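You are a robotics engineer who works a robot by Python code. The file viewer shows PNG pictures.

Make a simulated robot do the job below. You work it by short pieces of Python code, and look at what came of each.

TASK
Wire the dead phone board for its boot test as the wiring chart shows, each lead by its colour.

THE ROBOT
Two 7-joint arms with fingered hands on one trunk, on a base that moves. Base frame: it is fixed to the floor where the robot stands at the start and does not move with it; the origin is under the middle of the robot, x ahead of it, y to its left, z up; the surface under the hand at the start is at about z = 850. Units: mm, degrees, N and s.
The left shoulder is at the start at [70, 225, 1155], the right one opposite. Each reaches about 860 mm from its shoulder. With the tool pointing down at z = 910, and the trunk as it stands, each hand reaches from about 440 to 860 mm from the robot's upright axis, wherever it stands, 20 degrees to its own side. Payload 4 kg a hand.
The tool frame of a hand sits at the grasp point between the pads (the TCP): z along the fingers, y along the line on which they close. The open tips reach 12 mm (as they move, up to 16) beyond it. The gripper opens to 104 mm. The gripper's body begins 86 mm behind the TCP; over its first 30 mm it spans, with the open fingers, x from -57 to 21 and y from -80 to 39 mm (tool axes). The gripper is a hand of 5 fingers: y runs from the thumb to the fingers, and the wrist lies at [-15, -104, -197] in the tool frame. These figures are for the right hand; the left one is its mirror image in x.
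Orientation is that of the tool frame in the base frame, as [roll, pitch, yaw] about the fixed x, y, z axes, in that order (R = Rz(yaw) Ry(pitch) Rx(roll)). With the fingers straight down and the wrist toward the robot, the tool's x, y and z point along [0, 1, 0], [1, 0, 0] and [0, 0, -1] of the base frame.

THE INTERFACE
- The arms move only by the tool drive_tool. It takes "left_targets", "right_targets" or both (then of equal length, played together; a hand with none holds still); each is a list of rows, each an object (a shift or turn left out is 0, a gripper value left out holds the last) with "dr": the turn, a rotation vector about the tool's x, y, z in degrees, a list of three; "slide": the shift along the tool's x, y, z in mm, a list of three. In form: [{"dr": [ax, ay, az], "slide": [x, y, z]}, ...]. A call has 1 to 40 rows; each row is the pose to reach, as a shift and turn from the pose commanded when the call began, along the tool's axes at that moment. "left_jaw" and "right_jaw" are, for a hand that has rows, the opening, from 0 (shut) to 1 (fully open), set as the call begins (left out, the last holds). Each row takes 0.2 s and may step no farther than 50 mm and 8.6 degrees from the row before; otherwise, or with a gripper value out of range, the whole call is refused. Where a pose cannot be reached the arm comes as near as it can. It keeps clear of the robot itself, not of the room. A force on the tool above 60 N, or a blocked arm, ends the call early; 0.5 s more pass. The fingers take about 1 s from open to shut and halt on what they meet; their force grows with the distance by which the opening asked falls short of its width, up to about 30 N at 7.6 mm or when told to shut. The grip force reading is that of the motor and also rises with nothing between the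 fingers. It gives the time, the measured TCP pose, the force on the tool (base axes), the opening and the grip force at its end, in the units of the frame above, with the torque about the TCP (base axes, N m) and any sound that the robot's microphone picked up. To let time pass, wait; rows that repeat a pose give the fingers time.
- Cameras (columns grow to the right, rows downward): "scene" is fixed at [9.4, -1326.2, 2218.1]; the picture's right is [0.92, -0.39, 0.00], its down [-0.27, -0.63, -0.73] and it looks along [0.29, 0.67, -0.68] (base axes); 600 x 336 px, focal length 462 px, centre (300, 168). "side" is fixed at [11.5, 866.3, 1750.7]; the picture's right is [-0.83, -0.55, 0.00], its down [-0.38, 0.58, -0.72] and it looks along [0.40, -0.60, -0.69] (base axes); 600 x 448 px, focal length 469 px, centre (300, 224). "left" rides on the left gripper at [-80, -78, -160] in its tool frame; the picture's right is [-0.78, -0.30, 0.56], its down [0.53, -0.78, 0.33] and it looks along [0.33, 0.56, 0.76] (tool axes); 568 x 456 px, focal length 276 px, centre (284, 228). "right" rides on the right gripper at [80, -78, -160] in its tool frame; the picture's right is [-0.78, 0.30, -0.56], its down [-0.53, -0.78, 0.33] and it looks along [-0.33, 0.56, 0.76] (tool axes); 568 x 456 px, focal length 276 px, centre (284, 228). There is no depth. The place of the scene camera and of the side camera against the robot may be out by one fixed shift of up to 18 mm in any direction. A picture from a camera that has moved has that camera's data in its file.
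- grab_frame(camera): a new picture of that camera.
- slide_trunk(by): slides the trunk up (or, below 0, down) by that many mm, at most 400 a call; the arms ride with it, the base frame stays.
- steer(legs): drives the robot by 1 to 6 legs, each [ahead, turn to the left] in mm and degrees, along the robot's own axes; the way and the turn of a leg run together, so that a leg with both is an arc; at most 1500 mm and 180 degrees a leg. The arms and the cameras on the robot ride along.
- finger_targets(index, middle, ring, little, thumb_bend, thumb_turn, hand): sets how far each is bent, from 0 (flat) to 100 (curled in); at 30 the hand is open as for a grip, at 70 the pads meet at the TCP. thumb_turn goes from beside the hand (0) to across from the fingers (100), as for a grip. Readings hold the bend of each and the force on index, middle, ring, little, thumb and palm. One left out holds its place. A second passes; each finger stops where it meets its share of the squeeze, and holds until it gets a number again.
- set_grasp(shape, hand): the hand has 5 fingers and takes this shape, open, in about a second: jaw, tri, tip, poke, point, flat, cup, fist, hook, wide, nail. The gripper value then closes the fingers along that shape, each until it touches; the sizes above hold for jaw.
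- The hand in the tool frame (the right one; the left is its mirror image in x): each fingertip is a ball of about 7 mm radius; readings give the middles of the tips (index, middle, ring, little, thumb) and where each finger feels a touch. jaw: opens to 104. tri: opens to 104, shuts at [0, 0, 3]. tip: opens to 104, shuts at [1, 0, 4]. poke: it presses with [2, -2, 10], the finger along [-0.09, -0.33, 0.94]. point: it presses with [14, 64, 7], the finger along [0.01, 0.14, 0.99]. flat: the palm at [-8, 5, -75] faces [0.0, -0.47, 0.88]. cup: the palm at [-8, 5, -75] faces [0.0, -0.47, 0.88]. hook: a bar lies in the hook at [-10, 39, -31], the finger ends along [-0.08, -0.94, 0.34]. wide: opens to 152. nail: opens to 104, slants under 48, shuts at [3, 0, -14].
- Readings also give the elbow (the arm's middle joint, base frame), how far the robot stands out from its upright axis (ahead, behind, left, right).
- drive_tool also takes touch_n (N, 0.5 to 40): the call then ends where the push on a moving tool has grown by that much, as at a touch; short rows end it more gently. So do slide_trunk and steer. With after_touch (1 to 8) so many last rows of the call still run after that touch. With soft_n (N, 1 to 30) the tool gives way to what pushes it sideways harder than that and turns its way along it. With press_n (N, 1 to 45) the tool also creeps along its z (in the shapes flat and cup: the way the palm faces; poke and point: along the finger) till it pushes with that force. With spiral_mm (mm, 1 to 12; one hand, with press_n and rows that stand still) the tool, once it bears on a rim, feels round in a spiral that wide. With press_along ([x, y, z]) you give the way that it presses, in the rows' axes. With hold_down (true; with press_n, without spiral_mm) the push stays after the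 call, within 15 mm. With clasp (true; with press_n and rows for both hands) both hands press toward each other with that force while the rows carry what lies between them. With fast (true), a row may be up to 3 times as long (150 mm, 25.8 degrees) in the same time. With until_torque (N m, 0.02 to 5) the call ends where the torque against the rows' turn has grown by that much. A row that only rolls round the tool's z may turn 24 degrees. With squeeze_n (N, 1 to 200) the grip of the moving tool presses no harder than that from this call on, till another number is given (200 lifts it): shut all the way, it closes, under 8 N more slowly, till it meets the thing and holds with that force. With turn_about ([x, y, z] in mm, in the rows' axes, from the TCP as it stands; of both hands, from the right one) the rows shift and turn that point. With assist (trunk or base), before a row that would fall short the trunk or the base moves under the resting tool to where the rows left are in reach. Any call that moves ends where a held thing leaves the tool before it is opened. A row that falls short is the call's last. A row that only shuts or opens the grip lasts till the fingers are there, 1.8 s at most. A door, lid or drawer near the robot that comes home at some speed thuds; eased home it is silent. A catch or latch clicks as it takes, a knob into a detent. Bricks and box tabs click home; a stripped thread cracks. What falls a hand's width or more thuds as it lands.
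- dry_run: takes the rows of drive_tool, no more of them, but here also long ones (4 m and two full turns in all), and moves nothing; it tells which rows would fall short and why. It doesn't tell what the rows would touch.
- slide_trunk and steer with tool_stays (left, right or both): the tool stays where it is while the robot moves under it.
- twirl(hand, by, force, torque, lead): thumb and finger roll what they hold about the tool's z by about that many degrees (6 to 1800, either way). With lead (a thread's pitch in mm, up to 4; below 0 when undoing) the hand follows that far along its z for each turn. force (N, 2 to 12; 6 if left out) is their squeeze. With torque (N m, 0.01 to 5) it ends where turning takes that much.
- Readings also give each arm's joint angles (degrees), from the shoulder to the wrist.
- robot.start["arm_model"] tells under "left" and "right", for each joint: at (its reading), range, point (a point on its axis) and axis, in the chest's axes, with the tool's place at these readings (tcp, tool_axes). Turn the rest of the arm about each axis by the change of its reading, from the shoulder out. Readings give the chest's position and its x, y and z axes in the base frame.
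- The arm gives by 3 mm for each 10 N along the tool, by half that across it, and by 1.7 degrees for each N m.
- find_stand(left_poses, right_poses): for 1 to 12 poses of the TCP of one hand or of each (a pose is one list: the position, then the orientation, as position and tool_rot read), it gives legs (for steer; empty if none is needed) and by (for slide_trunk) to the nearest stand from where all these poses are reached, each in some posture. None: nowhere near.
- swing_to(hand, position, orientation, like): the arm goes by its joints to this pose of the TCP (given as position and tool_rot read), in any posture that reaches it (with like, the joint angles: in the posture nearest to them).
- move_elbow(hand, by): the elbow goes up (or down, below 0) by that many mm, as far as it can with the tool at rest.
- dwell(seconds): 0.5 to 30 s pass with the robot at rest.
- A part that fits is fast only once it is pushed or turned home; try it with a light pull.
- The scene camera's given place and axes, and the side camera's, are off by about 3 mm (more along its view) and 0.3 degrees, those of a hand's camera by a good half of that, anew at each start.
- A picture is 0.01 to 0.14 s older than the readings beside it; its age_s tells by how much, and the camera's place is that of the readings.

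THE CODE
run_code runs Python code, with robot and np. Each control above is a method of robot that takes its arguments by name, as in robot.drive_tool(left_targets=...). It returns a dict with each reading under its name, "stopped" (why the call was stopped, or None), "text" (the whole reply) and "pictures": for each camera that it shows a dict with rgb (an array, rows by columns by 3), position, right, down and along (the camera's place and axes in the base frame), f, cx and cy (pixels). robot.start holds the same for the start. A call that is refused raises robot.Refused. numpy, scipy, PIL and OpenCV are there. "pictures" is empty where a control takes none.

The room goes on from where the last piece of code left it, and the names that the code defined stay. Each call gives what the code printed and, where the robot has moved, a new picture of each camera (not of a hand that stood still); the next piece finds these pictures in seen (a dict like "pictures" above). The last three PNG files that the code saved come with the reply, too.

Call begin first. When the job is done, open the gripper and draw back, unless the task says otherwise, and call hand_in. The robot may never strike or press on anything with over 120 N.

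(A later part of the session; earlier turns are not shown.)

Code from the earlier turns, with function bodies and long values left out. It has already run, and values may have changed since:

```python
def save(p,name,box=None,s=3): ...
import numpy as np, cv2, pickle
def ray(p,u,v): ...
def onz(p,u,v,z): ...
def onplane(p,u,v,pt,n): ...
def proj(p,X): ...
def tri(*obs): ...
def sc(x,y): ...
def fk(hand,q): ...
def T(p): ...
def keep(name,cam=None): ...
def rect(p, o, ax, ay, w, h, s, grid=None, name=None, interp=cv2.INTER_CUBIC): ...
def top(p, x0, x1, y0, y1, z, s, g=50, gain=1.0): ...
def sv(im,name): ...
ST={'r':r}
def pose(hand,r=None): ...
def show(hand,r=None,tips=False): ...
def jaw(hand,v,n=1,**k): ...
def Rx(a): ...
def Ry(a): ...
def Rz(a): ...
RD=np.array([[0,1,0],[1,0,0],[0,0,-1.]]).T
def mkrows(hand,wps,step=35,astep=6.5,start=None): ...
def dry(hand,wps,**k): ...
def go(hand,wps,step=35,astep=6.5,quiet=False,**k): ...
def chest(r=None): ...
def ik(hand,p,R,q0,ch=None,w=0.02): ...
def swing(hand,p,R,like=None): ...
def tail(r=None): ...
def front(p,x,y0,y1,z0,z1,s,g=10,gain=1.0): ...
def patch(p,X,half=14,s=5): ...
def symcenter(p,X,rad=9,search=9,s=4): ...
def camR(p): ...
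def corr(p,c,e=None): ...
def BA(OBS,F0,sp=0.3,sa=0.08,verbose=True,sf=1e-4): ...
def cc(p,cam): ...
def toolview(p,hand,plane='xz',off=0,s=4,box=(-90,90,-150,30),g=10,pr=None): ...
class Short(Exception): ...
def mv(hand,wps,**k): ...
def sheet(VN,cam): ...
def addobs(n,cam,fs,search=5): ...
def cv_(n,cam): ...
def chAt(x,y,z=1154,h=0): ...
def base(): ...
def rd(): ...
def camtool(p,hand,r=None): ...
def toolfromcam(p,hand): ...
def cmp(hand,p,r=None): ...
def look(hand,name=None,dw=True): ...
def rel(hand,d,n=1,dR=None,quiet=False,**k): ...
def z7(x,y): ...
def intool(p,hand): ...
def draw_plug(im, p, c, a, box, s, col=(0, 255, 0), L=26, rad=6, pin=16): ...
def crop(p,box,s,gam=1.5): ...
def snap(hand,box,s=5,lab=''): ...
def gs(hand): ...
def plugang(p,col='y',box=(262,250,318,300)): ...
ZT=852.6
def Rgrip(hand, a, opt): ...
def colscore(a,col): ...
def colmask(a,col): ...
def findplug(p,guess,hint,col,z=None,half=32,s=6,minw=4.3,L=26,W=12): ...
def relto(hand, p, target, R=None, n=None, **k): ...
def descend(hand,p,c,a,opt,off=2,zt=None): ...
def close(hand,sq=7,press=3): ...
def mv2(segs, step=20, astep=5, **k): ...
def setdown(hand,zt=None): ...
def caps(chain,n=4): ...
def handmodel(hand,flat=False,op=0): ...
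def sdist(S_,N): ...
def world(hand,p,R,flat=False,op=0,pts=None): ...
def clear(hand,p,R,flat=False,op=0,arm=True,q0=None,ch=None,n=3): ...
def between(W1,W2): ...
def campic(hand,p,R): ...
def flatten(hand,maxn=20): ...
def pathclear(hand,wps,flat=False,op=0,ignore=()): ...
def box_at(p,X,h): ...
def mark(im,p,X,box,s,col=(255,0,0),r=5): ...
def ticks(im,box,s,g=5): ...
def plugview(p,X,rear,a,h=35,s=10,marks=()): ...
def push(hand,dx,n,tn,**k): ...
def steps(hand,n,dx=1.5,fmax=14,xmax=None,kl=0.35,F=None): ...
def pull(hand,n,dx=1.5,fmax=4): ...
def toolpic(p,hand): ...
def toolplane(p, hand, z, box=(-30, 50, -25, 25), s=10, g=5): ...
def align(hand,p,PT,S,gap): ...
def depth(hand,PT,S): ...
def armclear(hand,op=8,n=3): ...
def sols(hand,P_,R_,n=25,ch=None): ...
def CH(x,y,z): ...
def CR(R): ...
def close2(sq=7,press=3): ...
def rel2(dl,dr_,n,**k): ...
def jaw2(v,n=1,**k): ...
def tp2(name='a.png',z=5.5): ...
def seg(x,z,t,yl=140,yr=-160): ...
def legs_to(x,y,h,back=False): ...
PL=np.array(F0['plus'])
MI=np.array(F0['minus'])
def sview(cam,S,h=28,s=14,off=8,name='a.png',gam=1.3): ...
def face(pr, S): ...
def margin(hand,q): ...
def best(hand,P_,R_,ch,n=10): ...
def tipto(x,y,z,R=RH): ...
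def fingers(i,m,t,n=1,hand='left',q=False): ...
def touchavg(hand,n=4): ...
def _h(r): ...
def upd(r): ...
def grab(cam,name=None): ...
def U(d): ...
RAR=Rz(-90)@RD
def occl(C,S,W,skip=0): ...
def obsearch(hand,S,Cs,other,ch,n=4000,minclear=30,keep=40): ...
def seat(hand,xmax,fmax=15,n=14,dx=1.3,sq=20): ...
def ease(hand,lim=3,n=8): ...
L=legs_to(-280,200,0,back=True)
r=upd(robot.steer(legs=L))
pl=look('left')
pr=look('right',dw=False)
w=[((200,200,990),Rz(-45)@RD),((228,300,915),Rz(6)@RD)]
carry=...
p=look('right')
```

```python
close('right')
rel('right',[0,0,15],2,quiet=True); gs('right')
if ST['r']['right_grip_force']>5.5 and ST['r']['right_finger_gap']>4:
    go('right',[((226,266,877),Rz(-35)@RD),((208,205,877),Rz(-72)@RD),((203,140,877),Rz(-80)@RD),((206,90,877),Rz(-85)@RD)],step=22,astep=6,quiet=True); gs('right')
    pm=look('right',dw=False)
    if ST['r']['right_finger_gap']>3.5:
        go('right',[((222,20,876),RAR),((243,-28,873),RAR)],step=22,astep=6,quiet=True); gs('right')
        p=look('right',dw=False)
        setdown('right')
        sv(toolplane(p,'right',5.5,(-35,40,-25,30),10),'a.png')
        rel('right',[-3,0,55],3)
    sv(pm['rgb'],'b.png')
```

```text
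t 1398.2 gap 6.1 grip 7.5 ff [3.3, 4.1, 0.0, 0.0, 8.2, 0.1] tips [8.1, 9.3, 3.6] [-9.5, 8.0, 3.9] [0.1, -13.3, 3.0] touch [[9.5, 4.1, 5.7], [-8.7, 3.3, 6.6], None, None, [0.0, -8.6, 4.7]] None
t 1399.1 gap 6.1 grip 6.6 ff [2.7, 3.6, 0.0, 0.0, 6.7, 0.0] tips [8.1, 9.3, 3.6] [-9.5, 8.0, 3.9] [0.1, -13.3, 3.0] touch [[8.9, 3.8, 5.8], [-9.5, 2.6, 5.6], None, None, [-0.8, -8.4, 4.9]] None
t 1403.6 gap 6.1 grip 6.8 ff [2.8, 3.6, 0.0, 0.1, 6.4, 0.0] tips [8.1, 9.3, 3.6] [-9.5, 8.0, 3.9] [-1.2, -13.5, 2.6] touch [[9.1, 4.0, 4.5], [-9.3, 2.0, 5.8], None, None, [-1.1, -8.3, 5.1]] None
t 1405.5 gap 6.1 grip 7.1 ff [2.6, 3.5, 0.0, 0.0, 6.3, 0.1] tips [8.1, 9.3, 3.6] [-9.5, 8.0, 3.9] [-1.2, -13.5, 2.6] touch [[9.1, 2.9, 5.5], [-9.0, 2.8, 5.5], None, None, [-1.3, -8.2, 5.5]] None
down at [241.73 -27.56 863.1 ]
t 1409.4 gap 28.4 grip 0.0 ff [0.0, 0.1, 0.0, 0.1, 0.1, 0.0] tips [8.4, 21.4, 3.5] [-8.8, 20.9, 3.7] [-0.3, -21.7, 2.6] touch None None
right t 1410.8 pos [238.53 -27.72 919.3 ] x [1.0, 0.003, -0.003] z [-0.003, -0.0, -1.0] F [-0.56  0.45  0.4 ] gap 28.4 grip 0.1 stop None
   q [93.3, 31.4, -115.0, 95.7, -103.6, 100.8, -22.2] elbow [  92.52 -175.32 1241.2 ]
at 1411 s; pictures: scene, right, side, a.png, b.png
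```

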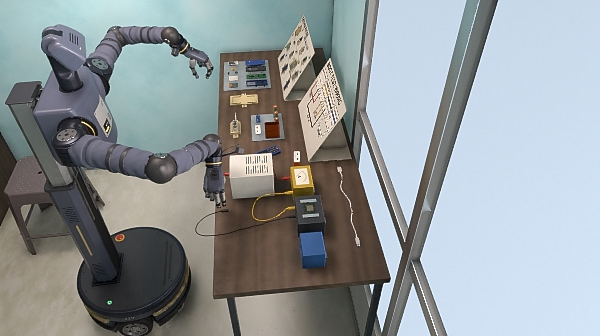

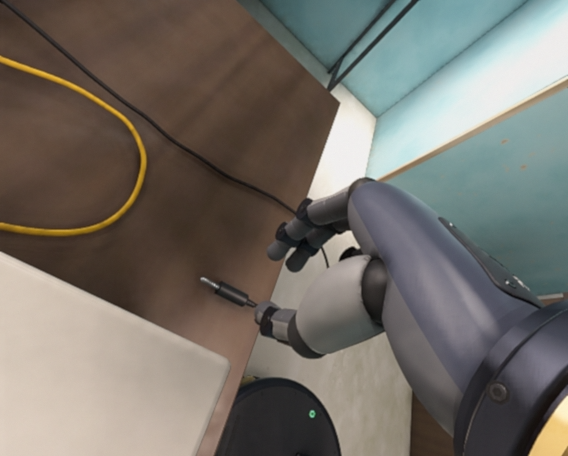

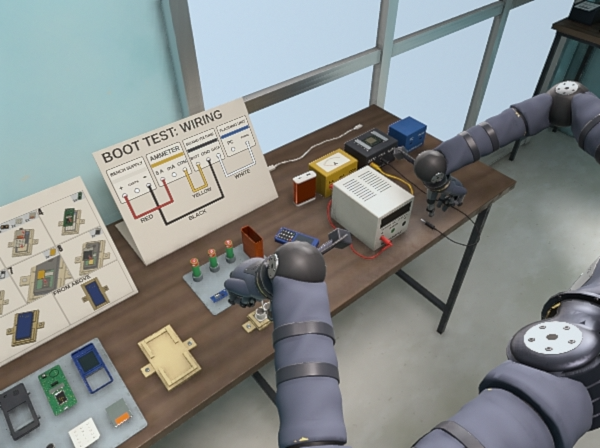

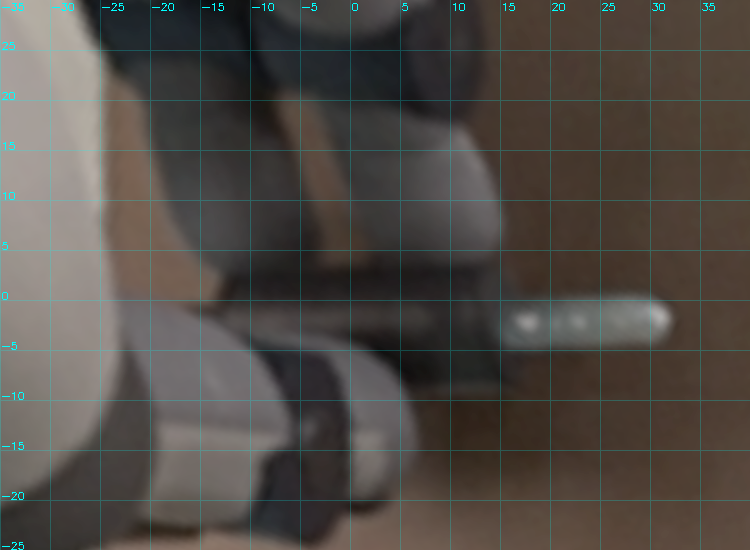

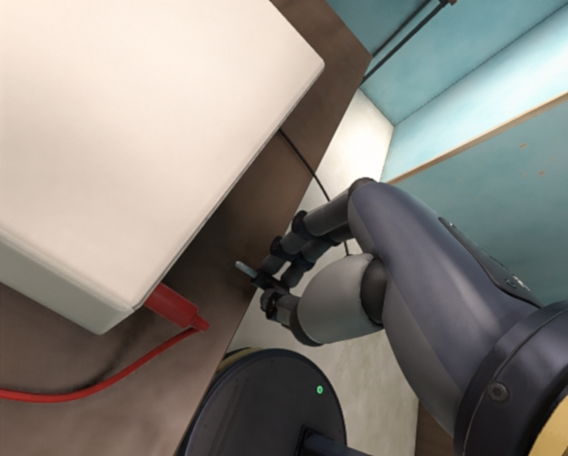

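```python
print(MI,PL)
MI2=np.array([274.4,56.5,894.5]); ch=chest()
RM=Ry(-3)@Rx(35)@RAR
q0=ST['r']['right_joint angles']
for R_ in [Ry(-2)@Rx(20)@RAR,Ry(-2)@Rx(30)@RAR,Ry(-2)@Rx(40)@RAR]:
    P_=MI2+[11,0,0]-R_@np.array([31.5,-1.5,5.8]); P2=MI2+[-14,0,0]-R_@np.array([4,-1.5,3.3])
    print(np.round(P_),clear('right',P_,R_,op=0,n=4)[:3],clear('right',P2,R_,op=8,n=3)[0])
RM=Ry(-2)@Rx(35)@RAR; P1=MI2+[-5,0,0]-RM@np.array([31.5,-1.5,5.8])
q,e,pts=ik('right',P1,RM,q0,ch); W1,_=world('right',P1,RM,False,8,pts)
q,e,pts=ik('right',(243,-26,863),RAR,q0,ch); W2,_=world('right',(243,-26,863),RAR,False,8,pts)
q,e,pts=ik('right',(240,20,900),Rx(15)@RAR,q0,ch); W3,_=world('right',(240,20,900),Rx(15)@RAR,False,8,pts)
OB=obsearch('left',MI2-[6,0,0],[(205,255),(170,260),(935,1010)],np.vstack([W1,W2,W3]),ch,n=20000,minclear=25,keep=100)
```

```text
, [67, 19, -100, 97, -111, 49, 1], [59, 517, 1105]) (28.8, 'index', 'table') 63
40 127 C [ 236.  184. 1001.] P [150.  63. 874.] z [-0.11 -0.95 -0.27] (40.1, [74, 17, -107, 94, -96, 34, -28], [73, 509, 1137]) (26.5, 'index', 'table') 54
41 127 C [ 253.  201. 1009.] P [137.  85. 904.] z [-0.2  -0.95 -0.26] (42.5, [53, 20, -74, 94, -96, 67, -37], [24, 519, 1046]) (31.5, 'cam', 'supply') 66
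42 127 C [242. 228. 954.] P [138.  63. 947.] z [-0.04 -0.96  0.29] (43.6, [38, 21, -62, 91, -75, 52, -54], [-35, 524, 987]) (51.3, 'cam', 'supply') 48
43 128 C [208. 194. 996.] P [161.  74. 850.] z [ 0.18 -0.89 -0.42] (12.4, [34, 11, -62, 99, 39, -76, 160], [-42, 468, 964]) (29.1, 'index', 'table') 60
44 128 C [235. 218. 963.] P [143.  57. 900.] z [-0.01 -1.    0.02] (42.7, [41, 20, -67, 94, -98, 52, -39], [-22, 518, 996]) (46.4, 'cam', 'supply') 47
45 128 C [ 224.  207. 1000.] P [117.  74. 905.] z [-0.31 -0.95 -0.01] (47.7, [61, 26, -94, 96, -77, 33, -68], [32, 553, 1083]) (44.2, 'index', 'table') 75
46 128 C [236. 207. 996.] P [138.  52. 930.] z [-0.   -1.   -0.07] (35.1, [81, 18, -112, 97, -58, 25, -36], [80, 516, 1175]) (40.4, 'cam', 'supply') 45
47 128 C [236. 223. 990.] P [150.  84. 885.] z [ 0.12 -0.89 -0.44] (32.3, [86, 14, -115, 94, -71, 39, -3], [91, 490, 1198]) (51.2, 'cam', 'supply') 56
48 131 C [249. 253. 942.] P [121. 116. 888.] z [-0.39 -0.89  0.23] (50.8, [55, 28, -91, 83, -43, 44, -109], [9, 563, 1057]) (28.2, 'palm1', 'table') 103
49 131 C [207. 241. 988.] P [138.  87. 890.] z [ 0.25 -0.82 -0.52] (40.9, [65, 18, -88, 96, -92, 61, 21], [58, 511, 1099]) (66.8, 'thumb', 'table') 59
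50 131 C [252. 260. 962.] P [165. 124. 853.] z [ 0.11 -0.89 -0.45] (45.0, [61, 22, -87, 91, -94, 60, -8], [40, 533, 1080]) (29.6, 'thumb', 'table') 69
51 132 C [211. 232. 941.] P [159.  61. 863.] z [ 0.28 -0.95 -0.16] (42.4, [44, 19, -75, 96, -115, 48, -4], [-10, 517, 1006]) (36.4, 'index', 'table') 51
52 132 C [232. 243. 939.] P [140.  74. 966.] z [ 0.06 -0.91  0.41] (50.7, [59, 28, -94, 93, -24, 32, -83], [21, 563, 1073]) (63.7, 'cam', 'table') 46
53 132 C [219. 235. 969.] P [149.  70. 891.] z [ 0.24 -0.91 -0.35] (41.8, [70, 19, -97, 95, -85, 45, 9], [64, 517, 1119]) (55.9, 'index', 'table') 47
54 133 C [247. 259. 950.] P [122. 110. 957.] z [-0.19 -0.89  0.41] (53.3, [57, 30, -91, 89, -30, 46, -92], [12, 575, 1072]) (68.0, 'index', 'table') 80
55 133 C [217. 241. 938.] P [153.  69. 873.] z [ 0.24 -0.96 -0.16] (45.3, [56, 22, -88, 95, -96, 40, -5], [25, 534, 1057]) (45.4, 'index', 'table') 54
56 133 C [245. 252. 936.] P [131.  95. 952.] z [-0.09 -0.91  0.41] (31.1, [74, 25, -116, 89, 7, 38, -113], [57, 551, 1137]) (61.8, 'cam', 'table') 68
57 134 C [234. 244. 935.] P [150.  75. 886.] z [ 0.13 -0.99 -0.07] (41.6, [70, 22, -105, 93, -61, 28, -32], [57, 537, 1119]) (50.2, 'index', 'table') 54
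58 134 C [245. 252. 946.] P [149.  91. 892.] z [ 0.09 -0.97 -0.21] (32.6, [81, 19, -114, 90, -44, 35, -32], [77, 523, 1171]) (55.6, 'index', 'table') 61
59 134 C [244. 257. 969.] P [130. 100. 986.] z [-0.07 -0.93  0.36] (49.9, [65, 31, -96, 94, -26, 40, -79], [29, 579, 1105]) (76.8, 'cam', 'supply') 54
60 134 C [238. 236. 979.] P [159.  95. 871.] z [ 0.15 -0.9  -0.42] (34.0, [82, 16, -113, 94, -80, 38, -2], [84, 504, 1178]) (38.9, 'index', 'table') 57
61 134 C [218. 223. 958.] P [126.  59. 906.] z [-0.24 -0.93  0.28] (47.0, [42, 24, -78, 90, -66, 31, -96], [-27, 541, 1002]) (33.3, 'index', 'table') 57
62 135 C [205. 254. 957.] P [102.  97. 907.] z [-0.21 -0.95  0.23] (46.6, [28, 25, -57, 97, 94, -51, 104], [-85, 548, 966]) (63.7, 'index', 'table') 100
63 135 C [213. 216. 981.] P [153.  69. 868.] z [ 0.16 -0.95 -0.26] (25.3, [19, 2, -41, 99, 39, -82, 145], [-109, 420, 924]) (39.3, 'index', 'table') 58
64 135 C [216. 219. 967.] P [155.  66. 862.] z [ 0.09 -0.99 -0.14] (44.7, [46, 22, -80, 97, -118, 44, -23], [-5, 529, 1018]) (34.6, 'index', 'table') 60
65 135 C [223. 211. 994.] P [134.  50. 929.] z [-0.   -1.    0.03] (44.6, [57, 23, -86, 99, -92, 37, -30], [26, 540, 1062]) (51.7, 'cam', 'supply') 47
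66 135 C [ 252.  202. 1007.] P [138.  62. 934.] z [-0.19 -0.98 -0.01] (40.3, [56, 22, -80, 93, 99, -50, 132], [28, 532, 1060]) (31.4, 'cam', 'supply') 49
67 136 C [251. 242. 961.] P [128.  99. 910.] z [-0.28 -0.94  0.18] (13.6, [86, 17, -133, 89, 20, 32, -136], [85, 512, 1195]) (36.7, 'index', 'table') 85
68 136 C [229. 251. 938.] P [118.  98. 887.] z [-0.32 -0.91  0.27] (44.2, [28, 21, -55, 86, 102, -55, 82], [-79, 526, 958]) (35.0, 'index', 'table') 95
69 136 C [ 250.  195. 1007.] P [164.  74. 880.] z [ 0.02 -0.91 -0.41] (39.2, [69, 16, -95, 93, -98, 53, -13], [67, 502, 1114]) (27.8, 'cam', 'supply') 46
70 136 C [ 218.  210. 1005.] P [119.  79. 900.] z [-0.31 -0.95 -0.05] (46.4, [60, 27, -94, 98, -84, 33, -67], [28, 557, 1080]) (40.5, 'index', 'table') 75
71 136 C [225. 250. 965.] P [115.  98. 911.] z [-0.21 -0.96  0.17] (48.2, [61, 30, -98, 96, -50, 29, -84], [21, 576, 1088]) (54.5, 'index', 'table') 92
72 137 C [234. 230. 993.] P [150.  82. 897.] z [ 0.15 -0.9  -0.42] (37.0, [47, 14, -64, 94, -106, 78, 1], [10, 489, 1015]) (55.9, 'index', 'table') 50
73 137 C [219. 228. 974.] P [128.  63. 925.] z [-0.05 -0.99  0.16] (45.6, [65, 26, -101, 98, 117, -20, 121], [38, 555, 1097]) (61.0, 'index', 'table') 58
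74 137 C [228. 229. 967.] P [143.  75. 884.] z [-0.02 -1.   -0.05] (47.4, [62, 25, -97, 97, -89, 30, -35], [36, 548, 1085]) (41.9, 'index', 'table') 64
75 137 C [230. 257. 960.] P [155. 102. 868.] z [ 0.2  -0.89 -0.4 ] (44.8, [65, 22, -93, 94, -89, 51, 3], [50, 533, 1099]) (44.2, 'thumb', 'table') 62
76 138 C [230. 227. 973.] P [128.  66. 931.] z [-0.19 -0.94  0.27] (41.4, [29, 18, -54, 93, -88, 54, -74], [-71, 511, 958]) (47.1, 'index', 'table') 55
77 138 C [220. 242. 978.] P [121.  76. 954.] z [-0.06 -0.97  0.25] (43.6, [29, 21, -52, 100, -90, 57, -52], [-72, 523, 962]) (75.0, 'cam', 'supply') 68
78 139 C [217. 249. 936.] P [119.  80. 940.] z [-0.13 -0.86  0.49] (46.1, [54, 28, -96, 91, -11, 29, -126], [5, 563, 1051]) (57.7, 'index', 'table') 67
79 139 C [221. 237. 972.] P [152.  86. 870.] z [ 0.14 -0.96 -0.24] (43.1, [41, 20, -68, 99, -116, 62, -16], [-21, 521, 998]) (42.4, 'index', 'table') 69
80 140 C [229. 209. 985.] P [134.  56. 911.] z [-0.31 -0.93  0.18] (46.6, [52, 24, -86, 90, -64, 29, -96], [9, 540, 1039]) (25.4, 'index', 'table') 47
81 140 C [240. 259. 966.] P [116. 111. 936.] z [-0.25 -0.93  0.28] (47.0, [32, 24, -54, 93, -77, 63, -74], [-63, 542, 975]) (59.0, 'index', 'table') 93
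82 140 C [213. 246. 936.] P [131.  83. 868.] z [-0.14 -0.98  0.16] (38.8, [18, 16, -46, 92, -102, 55, -80], [-118, 496, 931]) (36.6, 'index', 'table') 84
83 140 C [240. 234. 969.] P [130.  75. 943.] z [-0.21 -0.91  0.35] (44.7, [64, 26, -102, 91, -19, 28, -113], [37, 555, 1094]) (48.4, 'index', 'table') 56
84 140 C [208. 235. 990.] P [118. 107. 873.] z [-0.31 -0.95 -0.09] (45.5, [53, 30, -87, 99, 88, -35, 109], [-2, 576, 1053]) (32.3, 'index', 'table') 103
85 141 C [229. 255. 992.] P [105. 122. 921.] z [-0.38 -0.91  0.13] (34.9, [21, 15, -36, 96, 82, -80, 99], [-103, 494, 936]) (53.5, 'index', 'table') 109
86 142 C [227. 239. 997.] P [115. 107. 908.] z [-0.31 -0.95  0.01] (45.9, [66, 30, -100, 98, -66, 32, -74], [32, 576, 1108]) (48.2, 'index', 'table') 98
87 142 C [231. 246. 950.] P [131.  78. 944.] z [-0.09 -0.92  0.39] (48.1, [37, 25, -67, 92, -65, 43, -75], [-45, 547, 991]) (57.5, 'index', 'table') 59
88 142 C [226. 235. 983.] P [133.  86. 898.] z [-0.06 -1.   -0.07] (36.3, [25, 13, -45, 99, 65, -74, 134], [-83, 484, 943]) (52.0, 'index', 'table') 72
89 142 C [254. 244. 959.] P [137.  88. 955.] z [-0.19 -0.9   0.4 ] (37.3, [26, 14, -42, 88, 99, -69, 107], [-79, 490, 947]) (53.0, 'index', 'table') 60
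90 144 C [206. 239. 967.] P [166.  77. 866.] z [ 0.39 -0.82 -0.41] (23.2, [88, 10, -123, 96, 91, -23, -149], [96, 471, 1210]) (34.1, 'thumb', 'table') 46
91 145 C [221. 253. 946.] P [136.  78. 949.] z [ 0.11 -0.96  0.27] (37.6, [22, 15, -42, 98, -93, 65, -41], [-97, 491, 938]) (71.7, 'cam', 'table') 56
at 1411 s; pictures: none, as the robot has not moved
```

```python
for R_ in [Ry(-2)@Rx(20)@RAR,Ry(-2)@Rx(30)@RAR,Ry(-2)@Rx(40)@RAR]:
    P_=MI2+[11,0,0]-R_@np.array([31.5,-1.5,5.8]); P2=MI2+[-14,0,0]-R_@np.array([4,-1.5,3.3])
    print(np.round(P_),clear('right',P_,R_,op=0,n=2)[:3],clear('right',P2,R_,op=8,n=2)[0])
PO,RO,qO=OB[54]; print(PO,qO)
w=[((120,400,1080),RO),(PO+[-20,60,50],RO),(PO,RO)]
print(pathclear('left',w,op=8)); print(dry('left',w)['text'][:400])
```

```text
[254.  53. 898.] ([(4.4, 'thumb', 'supply'), (31.6, 'middle', 'table')], [88.0, 31.0, -108.0, 94.0, -101.0, 86.0, -22.0], np.float64(0.0)) [(1.6, 'thumb', 'supply'), (27.5, 'middle', 'table')]
[254.  52. 898.] ([(3.9, 'thumb', 'supply'), (29.8, 'middle', 'table')], [87.0, 38.0, -105.0, 96.0, -99.0, 78.0, -27.0], np.float64(0.0)) [(1.2, 'thumb', 'supply'), (24.6, 'middle', 'table')]
[254.  52. 897.] ([(6.4, 'thumb', 'supply'), (26.7, 'middle', 'table')], [84.0, 43.0, -103.0, 97.0, -96.0, 70.0, -33.0], np.float64(0.0)) [(3.4, 'thumb', 'supply'), (20.6, 'middle', 'table')]
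[121.67 110.08 957.04] [57, 30, -91, 89, -30, 46, -92]
[(118.5, 'cam', 'jig'), (73.7, 'cam', 'jig'), (68.0, 'index', 'table')]
every row is in reach
left fingertips at the last pose, as now bent (base frame): [[147.0, 55.0, 939.0], [132.0, 65.0, 942.0], [155.0, 129.0, 945.0], [149.0, 140.0, 945.0], [154.0, 73.0, 979.0]]
at 1411 s; pictures: scene, side
```

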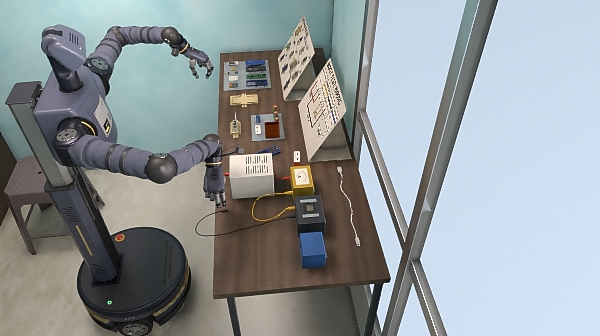

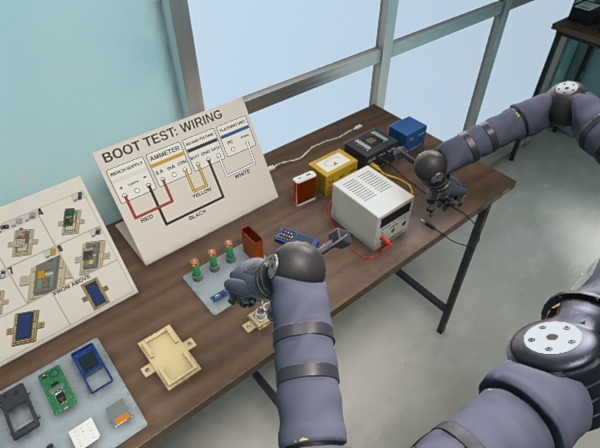

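```python
mv('left',w)
pl=look('left'); b=box_at(pl,MI2-[12,0,0],36); im=crop(pl,b,10,1.3); mark(im,pl,MI2,b,10); ticks(im,b,10); sv(im,'a.png')
u=proj(pl,MI2); print(u,[proj(pl,MI2+e)-u for e in np.eye(3)])
PL2=np.array([275,140.5,894.5]); b2=box_at(pl,PL2-[12,0,0],50); im=crop(pl,b2,7,1.3); mark(im,pl,PL2,b2,7); ticks(im,b2,7); sv(im,'b.png')
RM=Ry(-3)@Rx(45)@RAR
P_=MI2+[11,0,0]-RM@np.array([31.5,-1.5,5.8]); P2=MI2+[-14,0,0]-RM@np.array([4,-1.5,3.3])
print(np.round(P_),clear('right',P_,RM,op=0,n=2,q0=q0)[:3],clear('right',P2,RM,op=8,n=2,q0=q0)[0])
```

```text
left t 1417.4 pos [121.51 108.23 957.6 ] x [-0.95, 0.272, 0.151] z [-0.192, -0.894, 0.405] F [ 0.47 -0.17 -0.3 ] gap 26.0 grip 0.0 stop None
   q [38.2, 26.1, -62.6, 89.5, 121.3, -58.8, 104.8] elbow [-42.85 552.87 998.8 ]
   err [-0.16 -1.85  0.56] [ 0.13 -0.13 -0.03]
[505.89  67.91] [array([ 2.19, -1.35]), array([ 0.05, -0.61]), array([0.91, 1.53])]
[254.  51. 896.] ([(6.4, 'index', 'supply'), (23.5, 'middle', 'table')], [83.0, 46.0, -102.0, 98.0, -95.0, 65.0, -35.0], np.float64(0.0)) [(4.4, 'index', 'supply'), (17.5, 'middle', 'table')]
at 1418 s; pictures: scene, left, side, a.png, b.png
```

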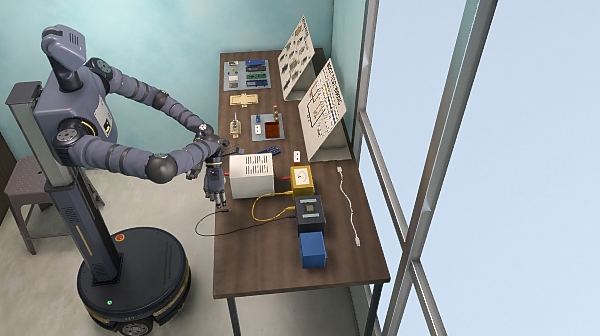

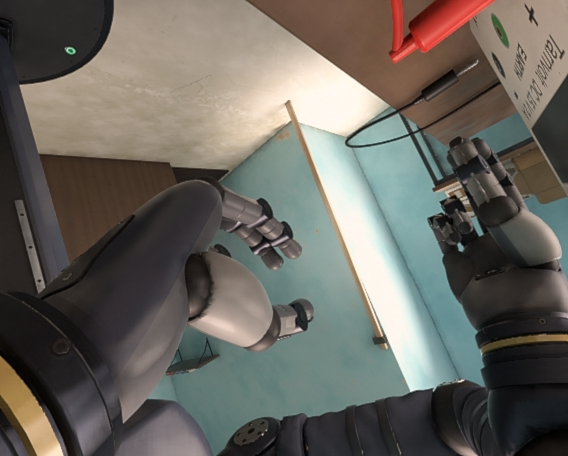

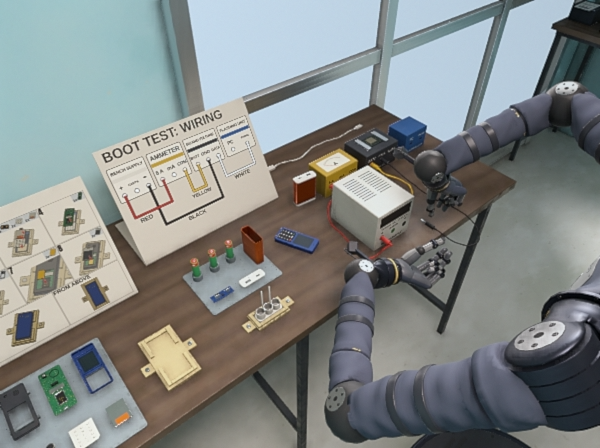

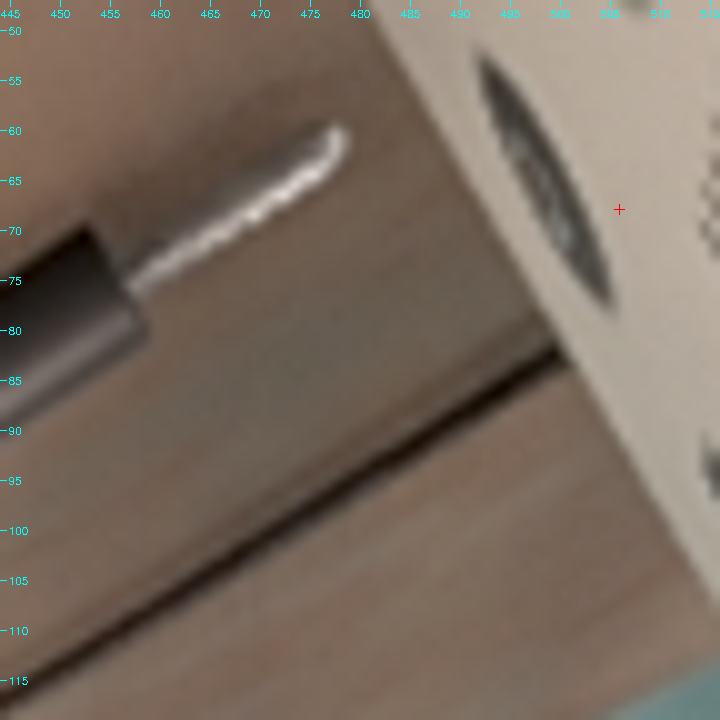

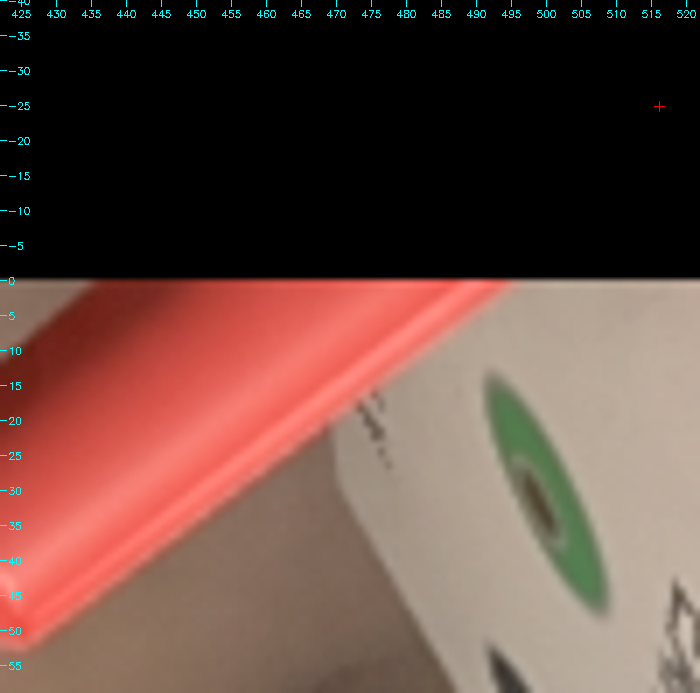

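```python
jaw('right',0.27)
p=look('right'); sv(top(p,205,285,-66,14,ZT+6,10,10,1.4),'a.png')
sv(top(p,260,330,0,70,976.5,10,10,1.0),'b.png')
```

```text
at 1419 s; pictures: scene, side, a.png, b.png
```

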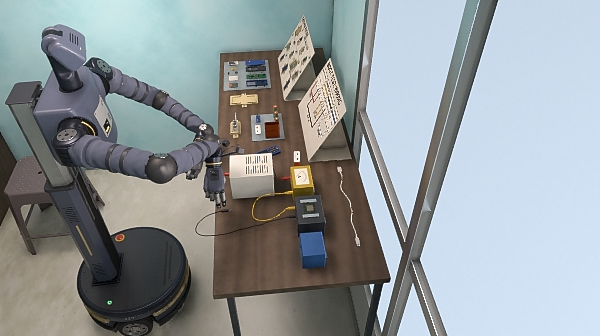

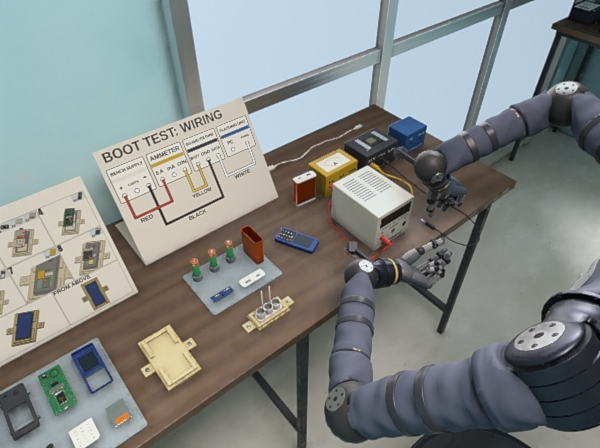

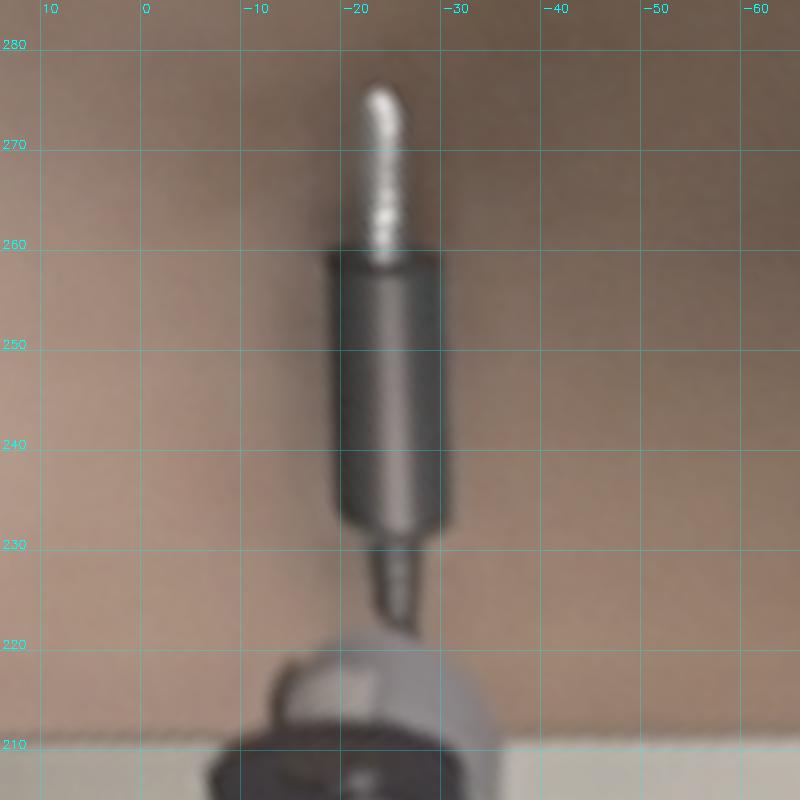

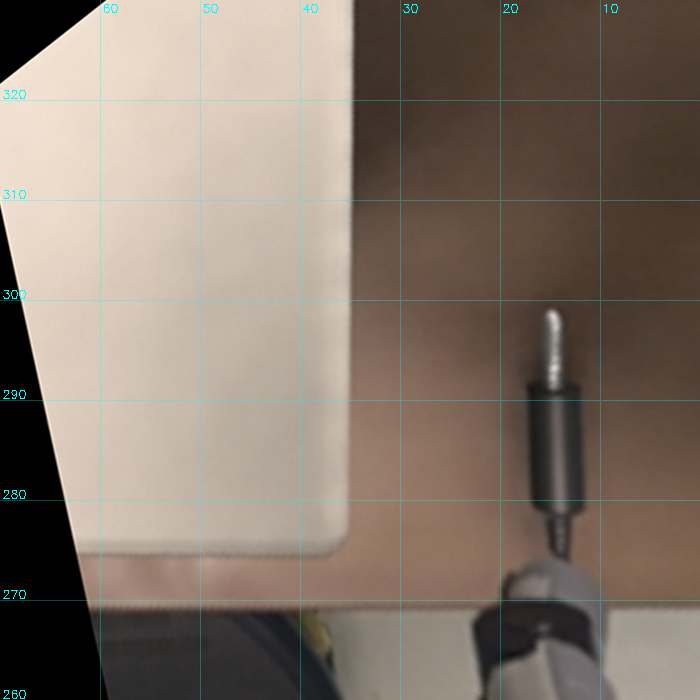

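```python
descend('right',p,np.array([246.3,-24.8]),U(2),'A',off=2.0)
p=look('right'); print(p['tool'][0])
sv(toolplane(p,'right',5.0,(-35,40,-25,30),10),'a.png')
MI2=np.array([274.0,57.0,894.0]); PT=np.array([32,-1.8,5.6])
tg=MI2+[-8,0,0]-RM@PT
w=[((238,-22,888),Rx(8)@RAR),((230,15,898),Ry(-2)@Rx(30)@RAR),(tg,RM)]
print(pathclear('right',w,op=0,ignore=('table',))); print(dry('right',w)['text'][:200])
```

```text
target [244.3  -24.87] at [243.24 -25.   862.8 ]
t 1422.1 gap 28.8 grip 0.0 ff [0.1, 0.4, 0.0, 0.0, 0.1, 0.0] tips [8.4, 21.4, 3.5] [-8.8, 20.9, 3.7] [-0.3, -21.7, 2.6] touch [None, [-13.1, 20.0, 11.9], None, None, None] stopped in row 7 (right hand): the force on the tool changed by as much as was asked; the commanded pose now lies on the row's line, as far along as the tool got
[243.76 -24.84 862.56]
[(18.5, 'wrist', 'supply'), (34.4, 'thumb', 'supply'), (26.2, 'index', 'supply')]
every row is in reach
right fingertips at the last pose, as now bent (base frame): [[246.0, -34.0, 877.0], [229.0, -29.0, 877.0], [204.0, -45.0, 938.0], [192.0, -45.0, 942.0], [245.0, -3.0, 908.0]]
at 1423 s; pictures: scene, right, side, a.png
```

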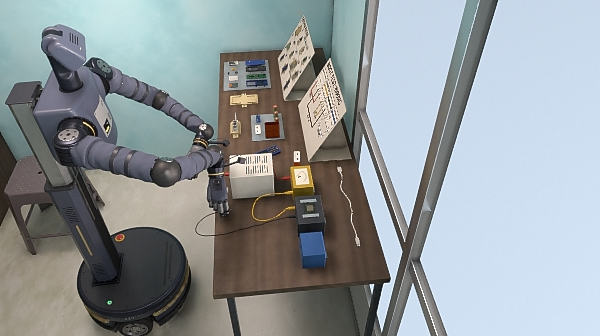

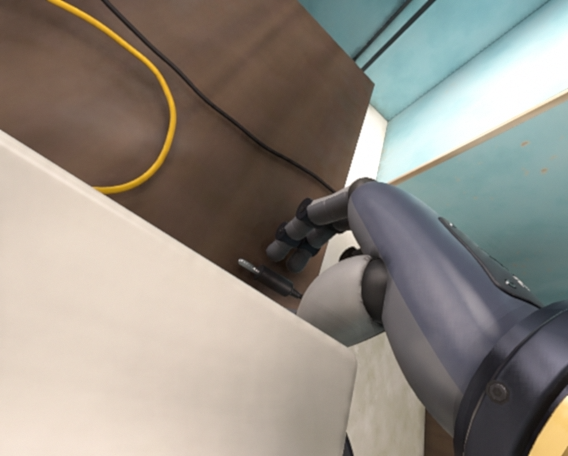

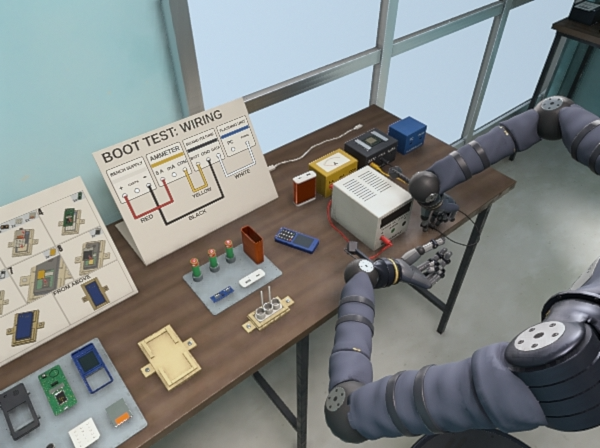

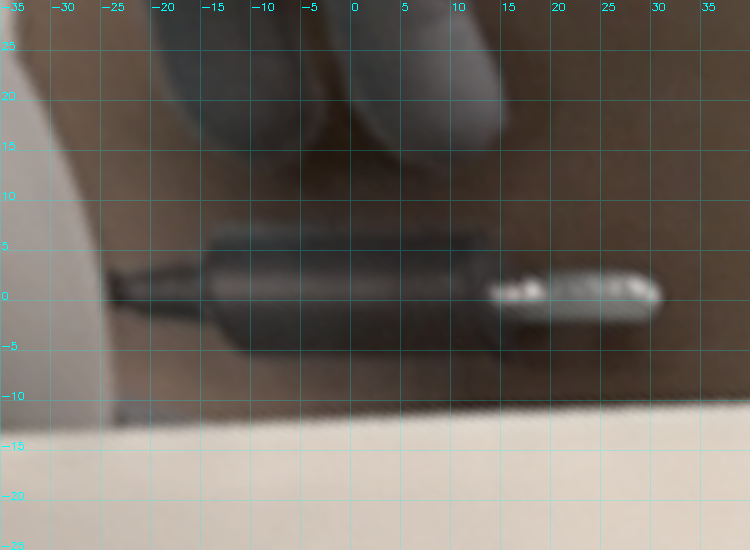

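```python
close('right')
PT=np.array([31,-1.8,5.6]); tg=MI2+[-8,0,0]-RM@PT
go('right',[((238,-22,888),Rx(8)@RAR),((230,15,898),Ry(-2)@Rx(30)@RAR),(tg+[-8,-10,0],RM)],step=16,astep=7,quiet=True); gs('right')
p0=look('right',dw=False)
go('right',[(tg,RM)],step=8,quiet=True)
p=look('right',dw=False); P_,R_=p['tool']; print('tip pred',P_+R_@PT-MI2); gs('right')
sv(np.vstack([toolplane(p0,'right',5.6,(-30,40,-15,15),11),toolplane(p,'right',5.6,(-30,40,-15,15),11)]),'a.png')
pl=look('left',dw=False); b=(425,45,515,115); im=crop(pl,b,10,1.3); mark(im,pl,P_+R_@PT,b,10); ticks(im,b,10); sv(im,'b.png'); print(proj(pl,P_+R_@PT),proj(pl,MI2))
```

```text
t 1426.0 gap 8.7 grip 6.3 ff [3.1, 3.0, 0.0, 0.0, 7.0, 0.0] tips [9.3, 9.8, 3.9] [-8.6, 10.4, 3.1] [0.2, -11.6, 2.7] touch [[7.5, 4.7, 5.1], [-8.8, 6.3, 5.4], None, None, [0.6, -7.2, 5.4]] None
t 1428.2 gap 8.6 grip 6.8 ff [2.8, 2.7, 0.0, 0.0, 5.5, 0.0] tips [8.4, 9.8, 4.2] [-8.6, 10.4, 3.1] [0.2, -11.6, 2.7] touch [[7.8, 5.5, 5.0], [-10.5, 6.0, 5.4], None, None, [-0.7, -5.9, 5.0]] None
tip pred [-8.73  0.35 -0.79]
t 1429.1 gap 8.6 grip 6.8 ff [2.7, 2.7, 0.1, 0.0, 5.4, 0.0] tips [8.4, 9.8, 4.2] [-8.6, 10.4, 3.1] [0.2, -11.6, 2.7] touch [[7.5, 5.1, 4.8], [-9.9, 6.2, 4.5], None, None, [0.8, -5.7, 5.3]] None
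[484.85  77.42] [503.82  67.44]
at 1429 s; pictures: scene, right, side, a.png, b.png
```

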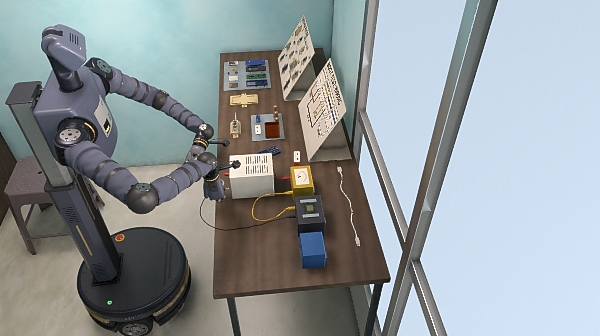

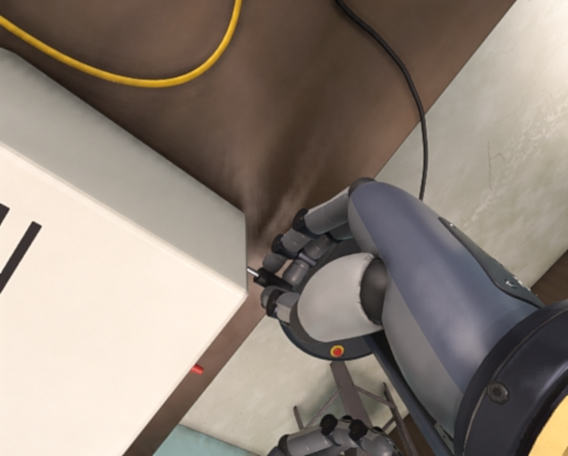

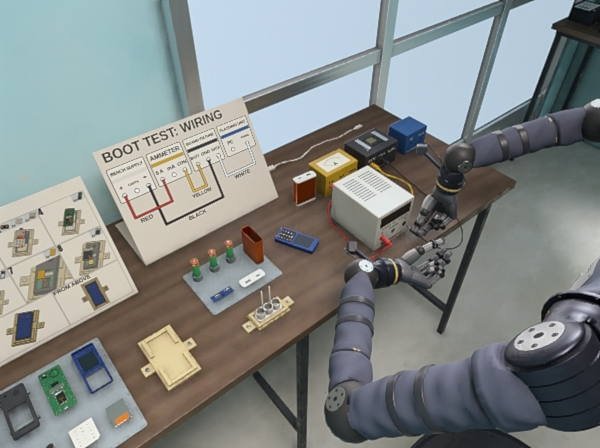

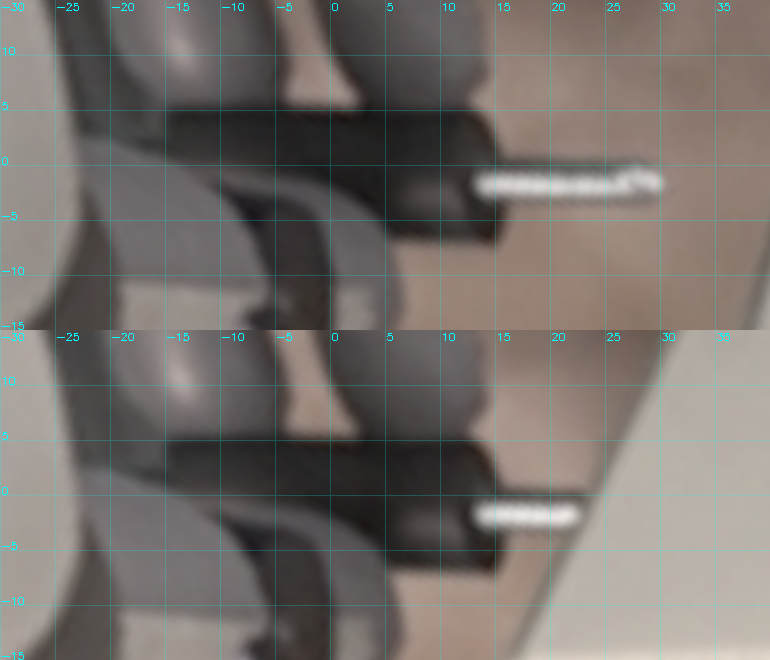

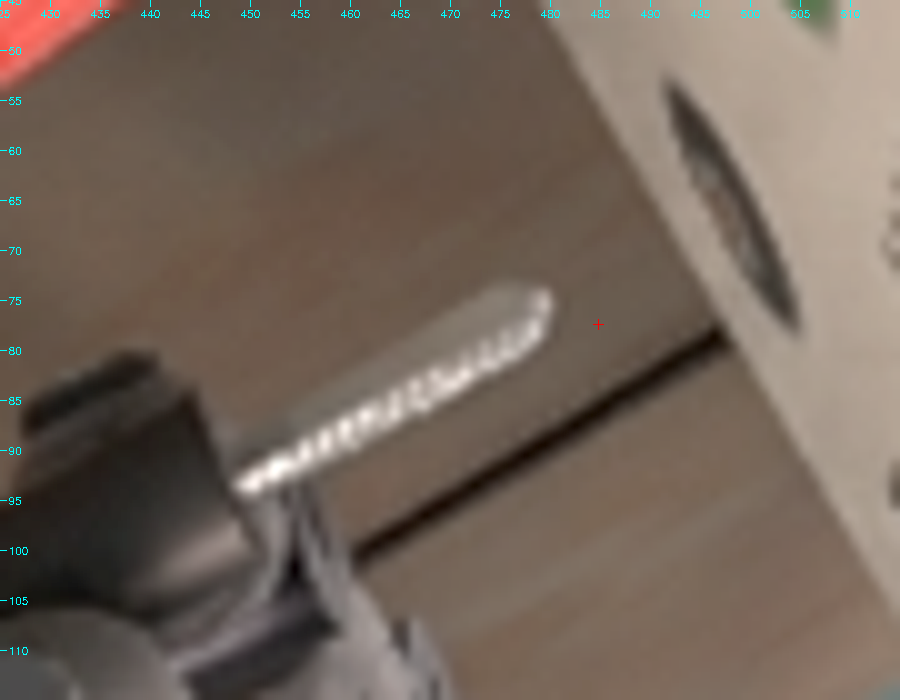

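```python
rel('right',[6,-0.2,1.1],2,quiet=True)
pl=look('left',dw=False); im0=crop(pl,b,8,1.3); ticks(im0,b,8)
steps('right',7,2.0,4.5,xmax=252.0,kl=0.15); gs('right')
p=look('right',dw=False); P_,R_=p['tool']; print('tip pred',P_+R_@PT-MI2)
pl=look('left',dw=False); im=crop(pl,b,8,1.3); ticks(im,b,8); sv(np.vstack([im0,im]),'b.png')
```

```text
0 [243.24  51.67 897.1 ] F [ 0.85 -0.36 -0.2 ] ff [2.3, 2.5, 5.2] tipx 8.4 -8.6 0.2 [] 
1 [242.96  52.21 895.6 ] F [ 0.31 -0.32 -0.4 ] ff [2.2, 2.5, 5.2] tipx 8.4 -8.6 0.2 [] 
2 [245.73  52.76 896.3 ] F [-0.79 -0.14 -0.5 ] ff [2.5, 2.6, 5.0] tipx 8.4 -8.6 -1.7 [] 
3 [247.49  52.47 896.5 ] F [-1.93 -0.18 -0.4 ] ff [2.9, 2.5, 5.0] tipx 8.4 -9.4 -1.7 [] 
4 [248.31  52.2  896.2 ] F [-2.48 -0.46  0.3 ] ff [2.6, 2.6, 5.1] tipx 8.4 -9.4 -1.7 [] 
5 [250.27  51.97 896.  ] F [-4.86 -0.88  0.3 ] ff [2.8, 2.9, 5.2] tipx 8.2 -9.4 -3.3 [] 
t 1432.9 gap 7.6 grip 7.0 ff [2.8, 2.9, 0.0, 0.0, 5.2, 0.0] tips [8.2, 9.7, 3.5] [-9.4, 11.2, 3.0] [-3.3, -11.0, 3.4] touch [[7.9, 4.7, 5.0], [-9.9, 6.3, 5.7], None, None, [-2.0, -5.4, 5.1]] None
tip pred [7.32 0.01 0.58]
at 1433 s; pictures: scene, right, side, b.png
```

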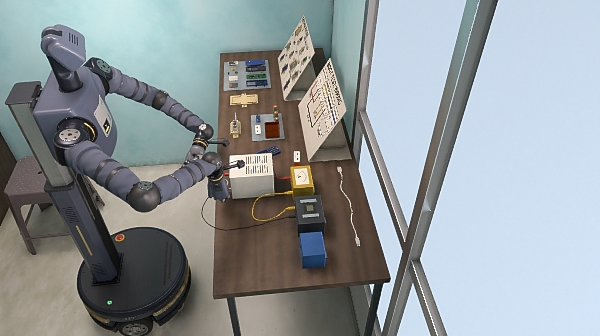

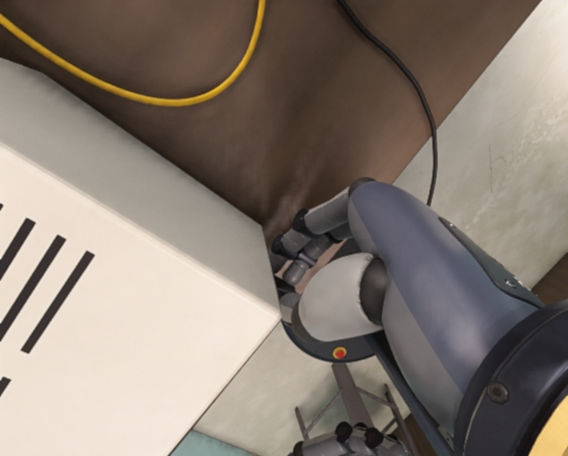

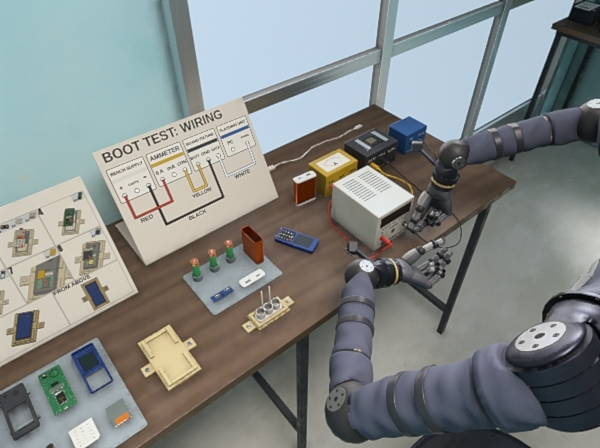

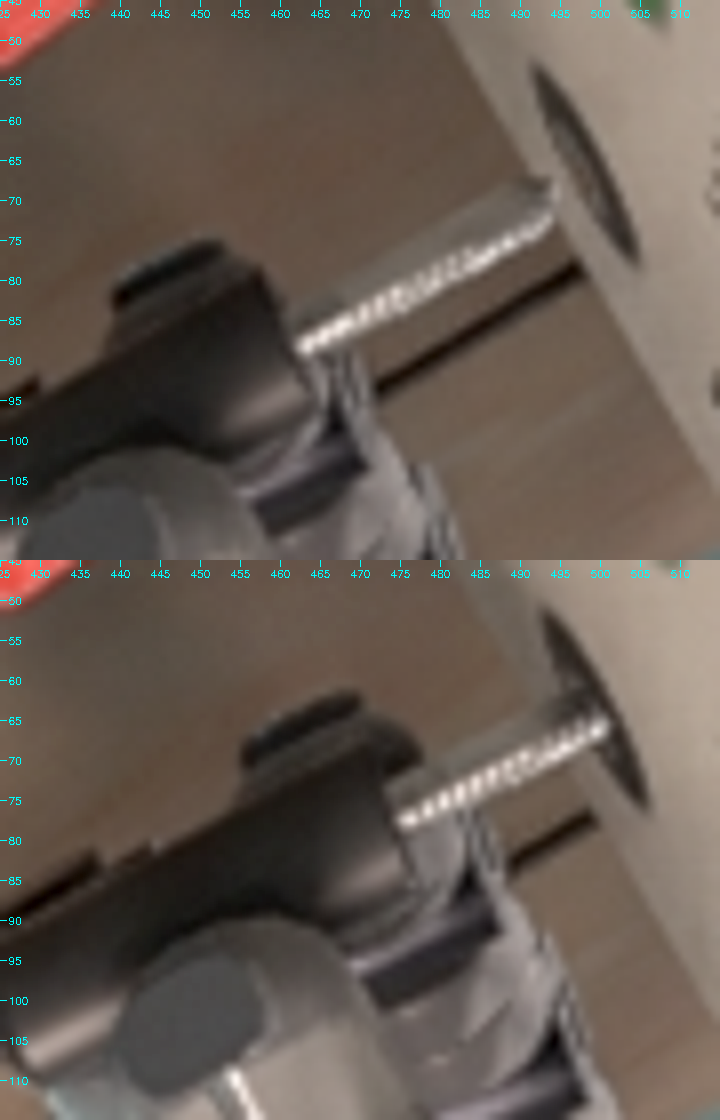

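```python
rel('right',[0,0,2.0],1,quiet=True)
steps('right',4,1.5,6.0,xmax=254.5,kl=0.15); gs('right')
p=look('right',dw=False); P_,R_=p['tool']; print('tip pred',P_+R_@PT-MI2)
pl=look('left',dw=False); im=crop(pl,b,10,1.3); ticks(im,b,10); sv(im,'b.png')
```

```text
0 [253.28  52.39 896.8 ] F [-3.74 -1.79 -0.1 ] ff [3.4, 2.3, 5.2] tipx 8.8 -9.4 -1.1 [] 
1 [254.43  53.06 896.1 ] F [-2.97  0.12 -0.1 ] ff [3.1, 2.1, 5.2] tipx 8.8 -10.1 -1.1 [] 
2 [254.88  53.31 896.1 ] F [-4.63 -1.96  1.  ] ff [3.7, 2.0, 5.5] tipx 8.8 -10.1 -1.1 [] 
t 1435.3 gap 6.6 grip 7.0 ff [3.7, 2.0, 0.1, 0.0, 5.5, 0.0] tips [8.8, 10.7, 4.1] [-10.1, 10.5, 2.6] [-1.1, -10.7, 2.5] touch [[9.2, 5.0, 4.8], [-9.1, 5.9, 5.2], None, None, [-1.0, -6.2, 5.1]] None
tip pred [11.83  0.91  1.  ]
at 1435 s; pictures: scene, right, side, b.png
```

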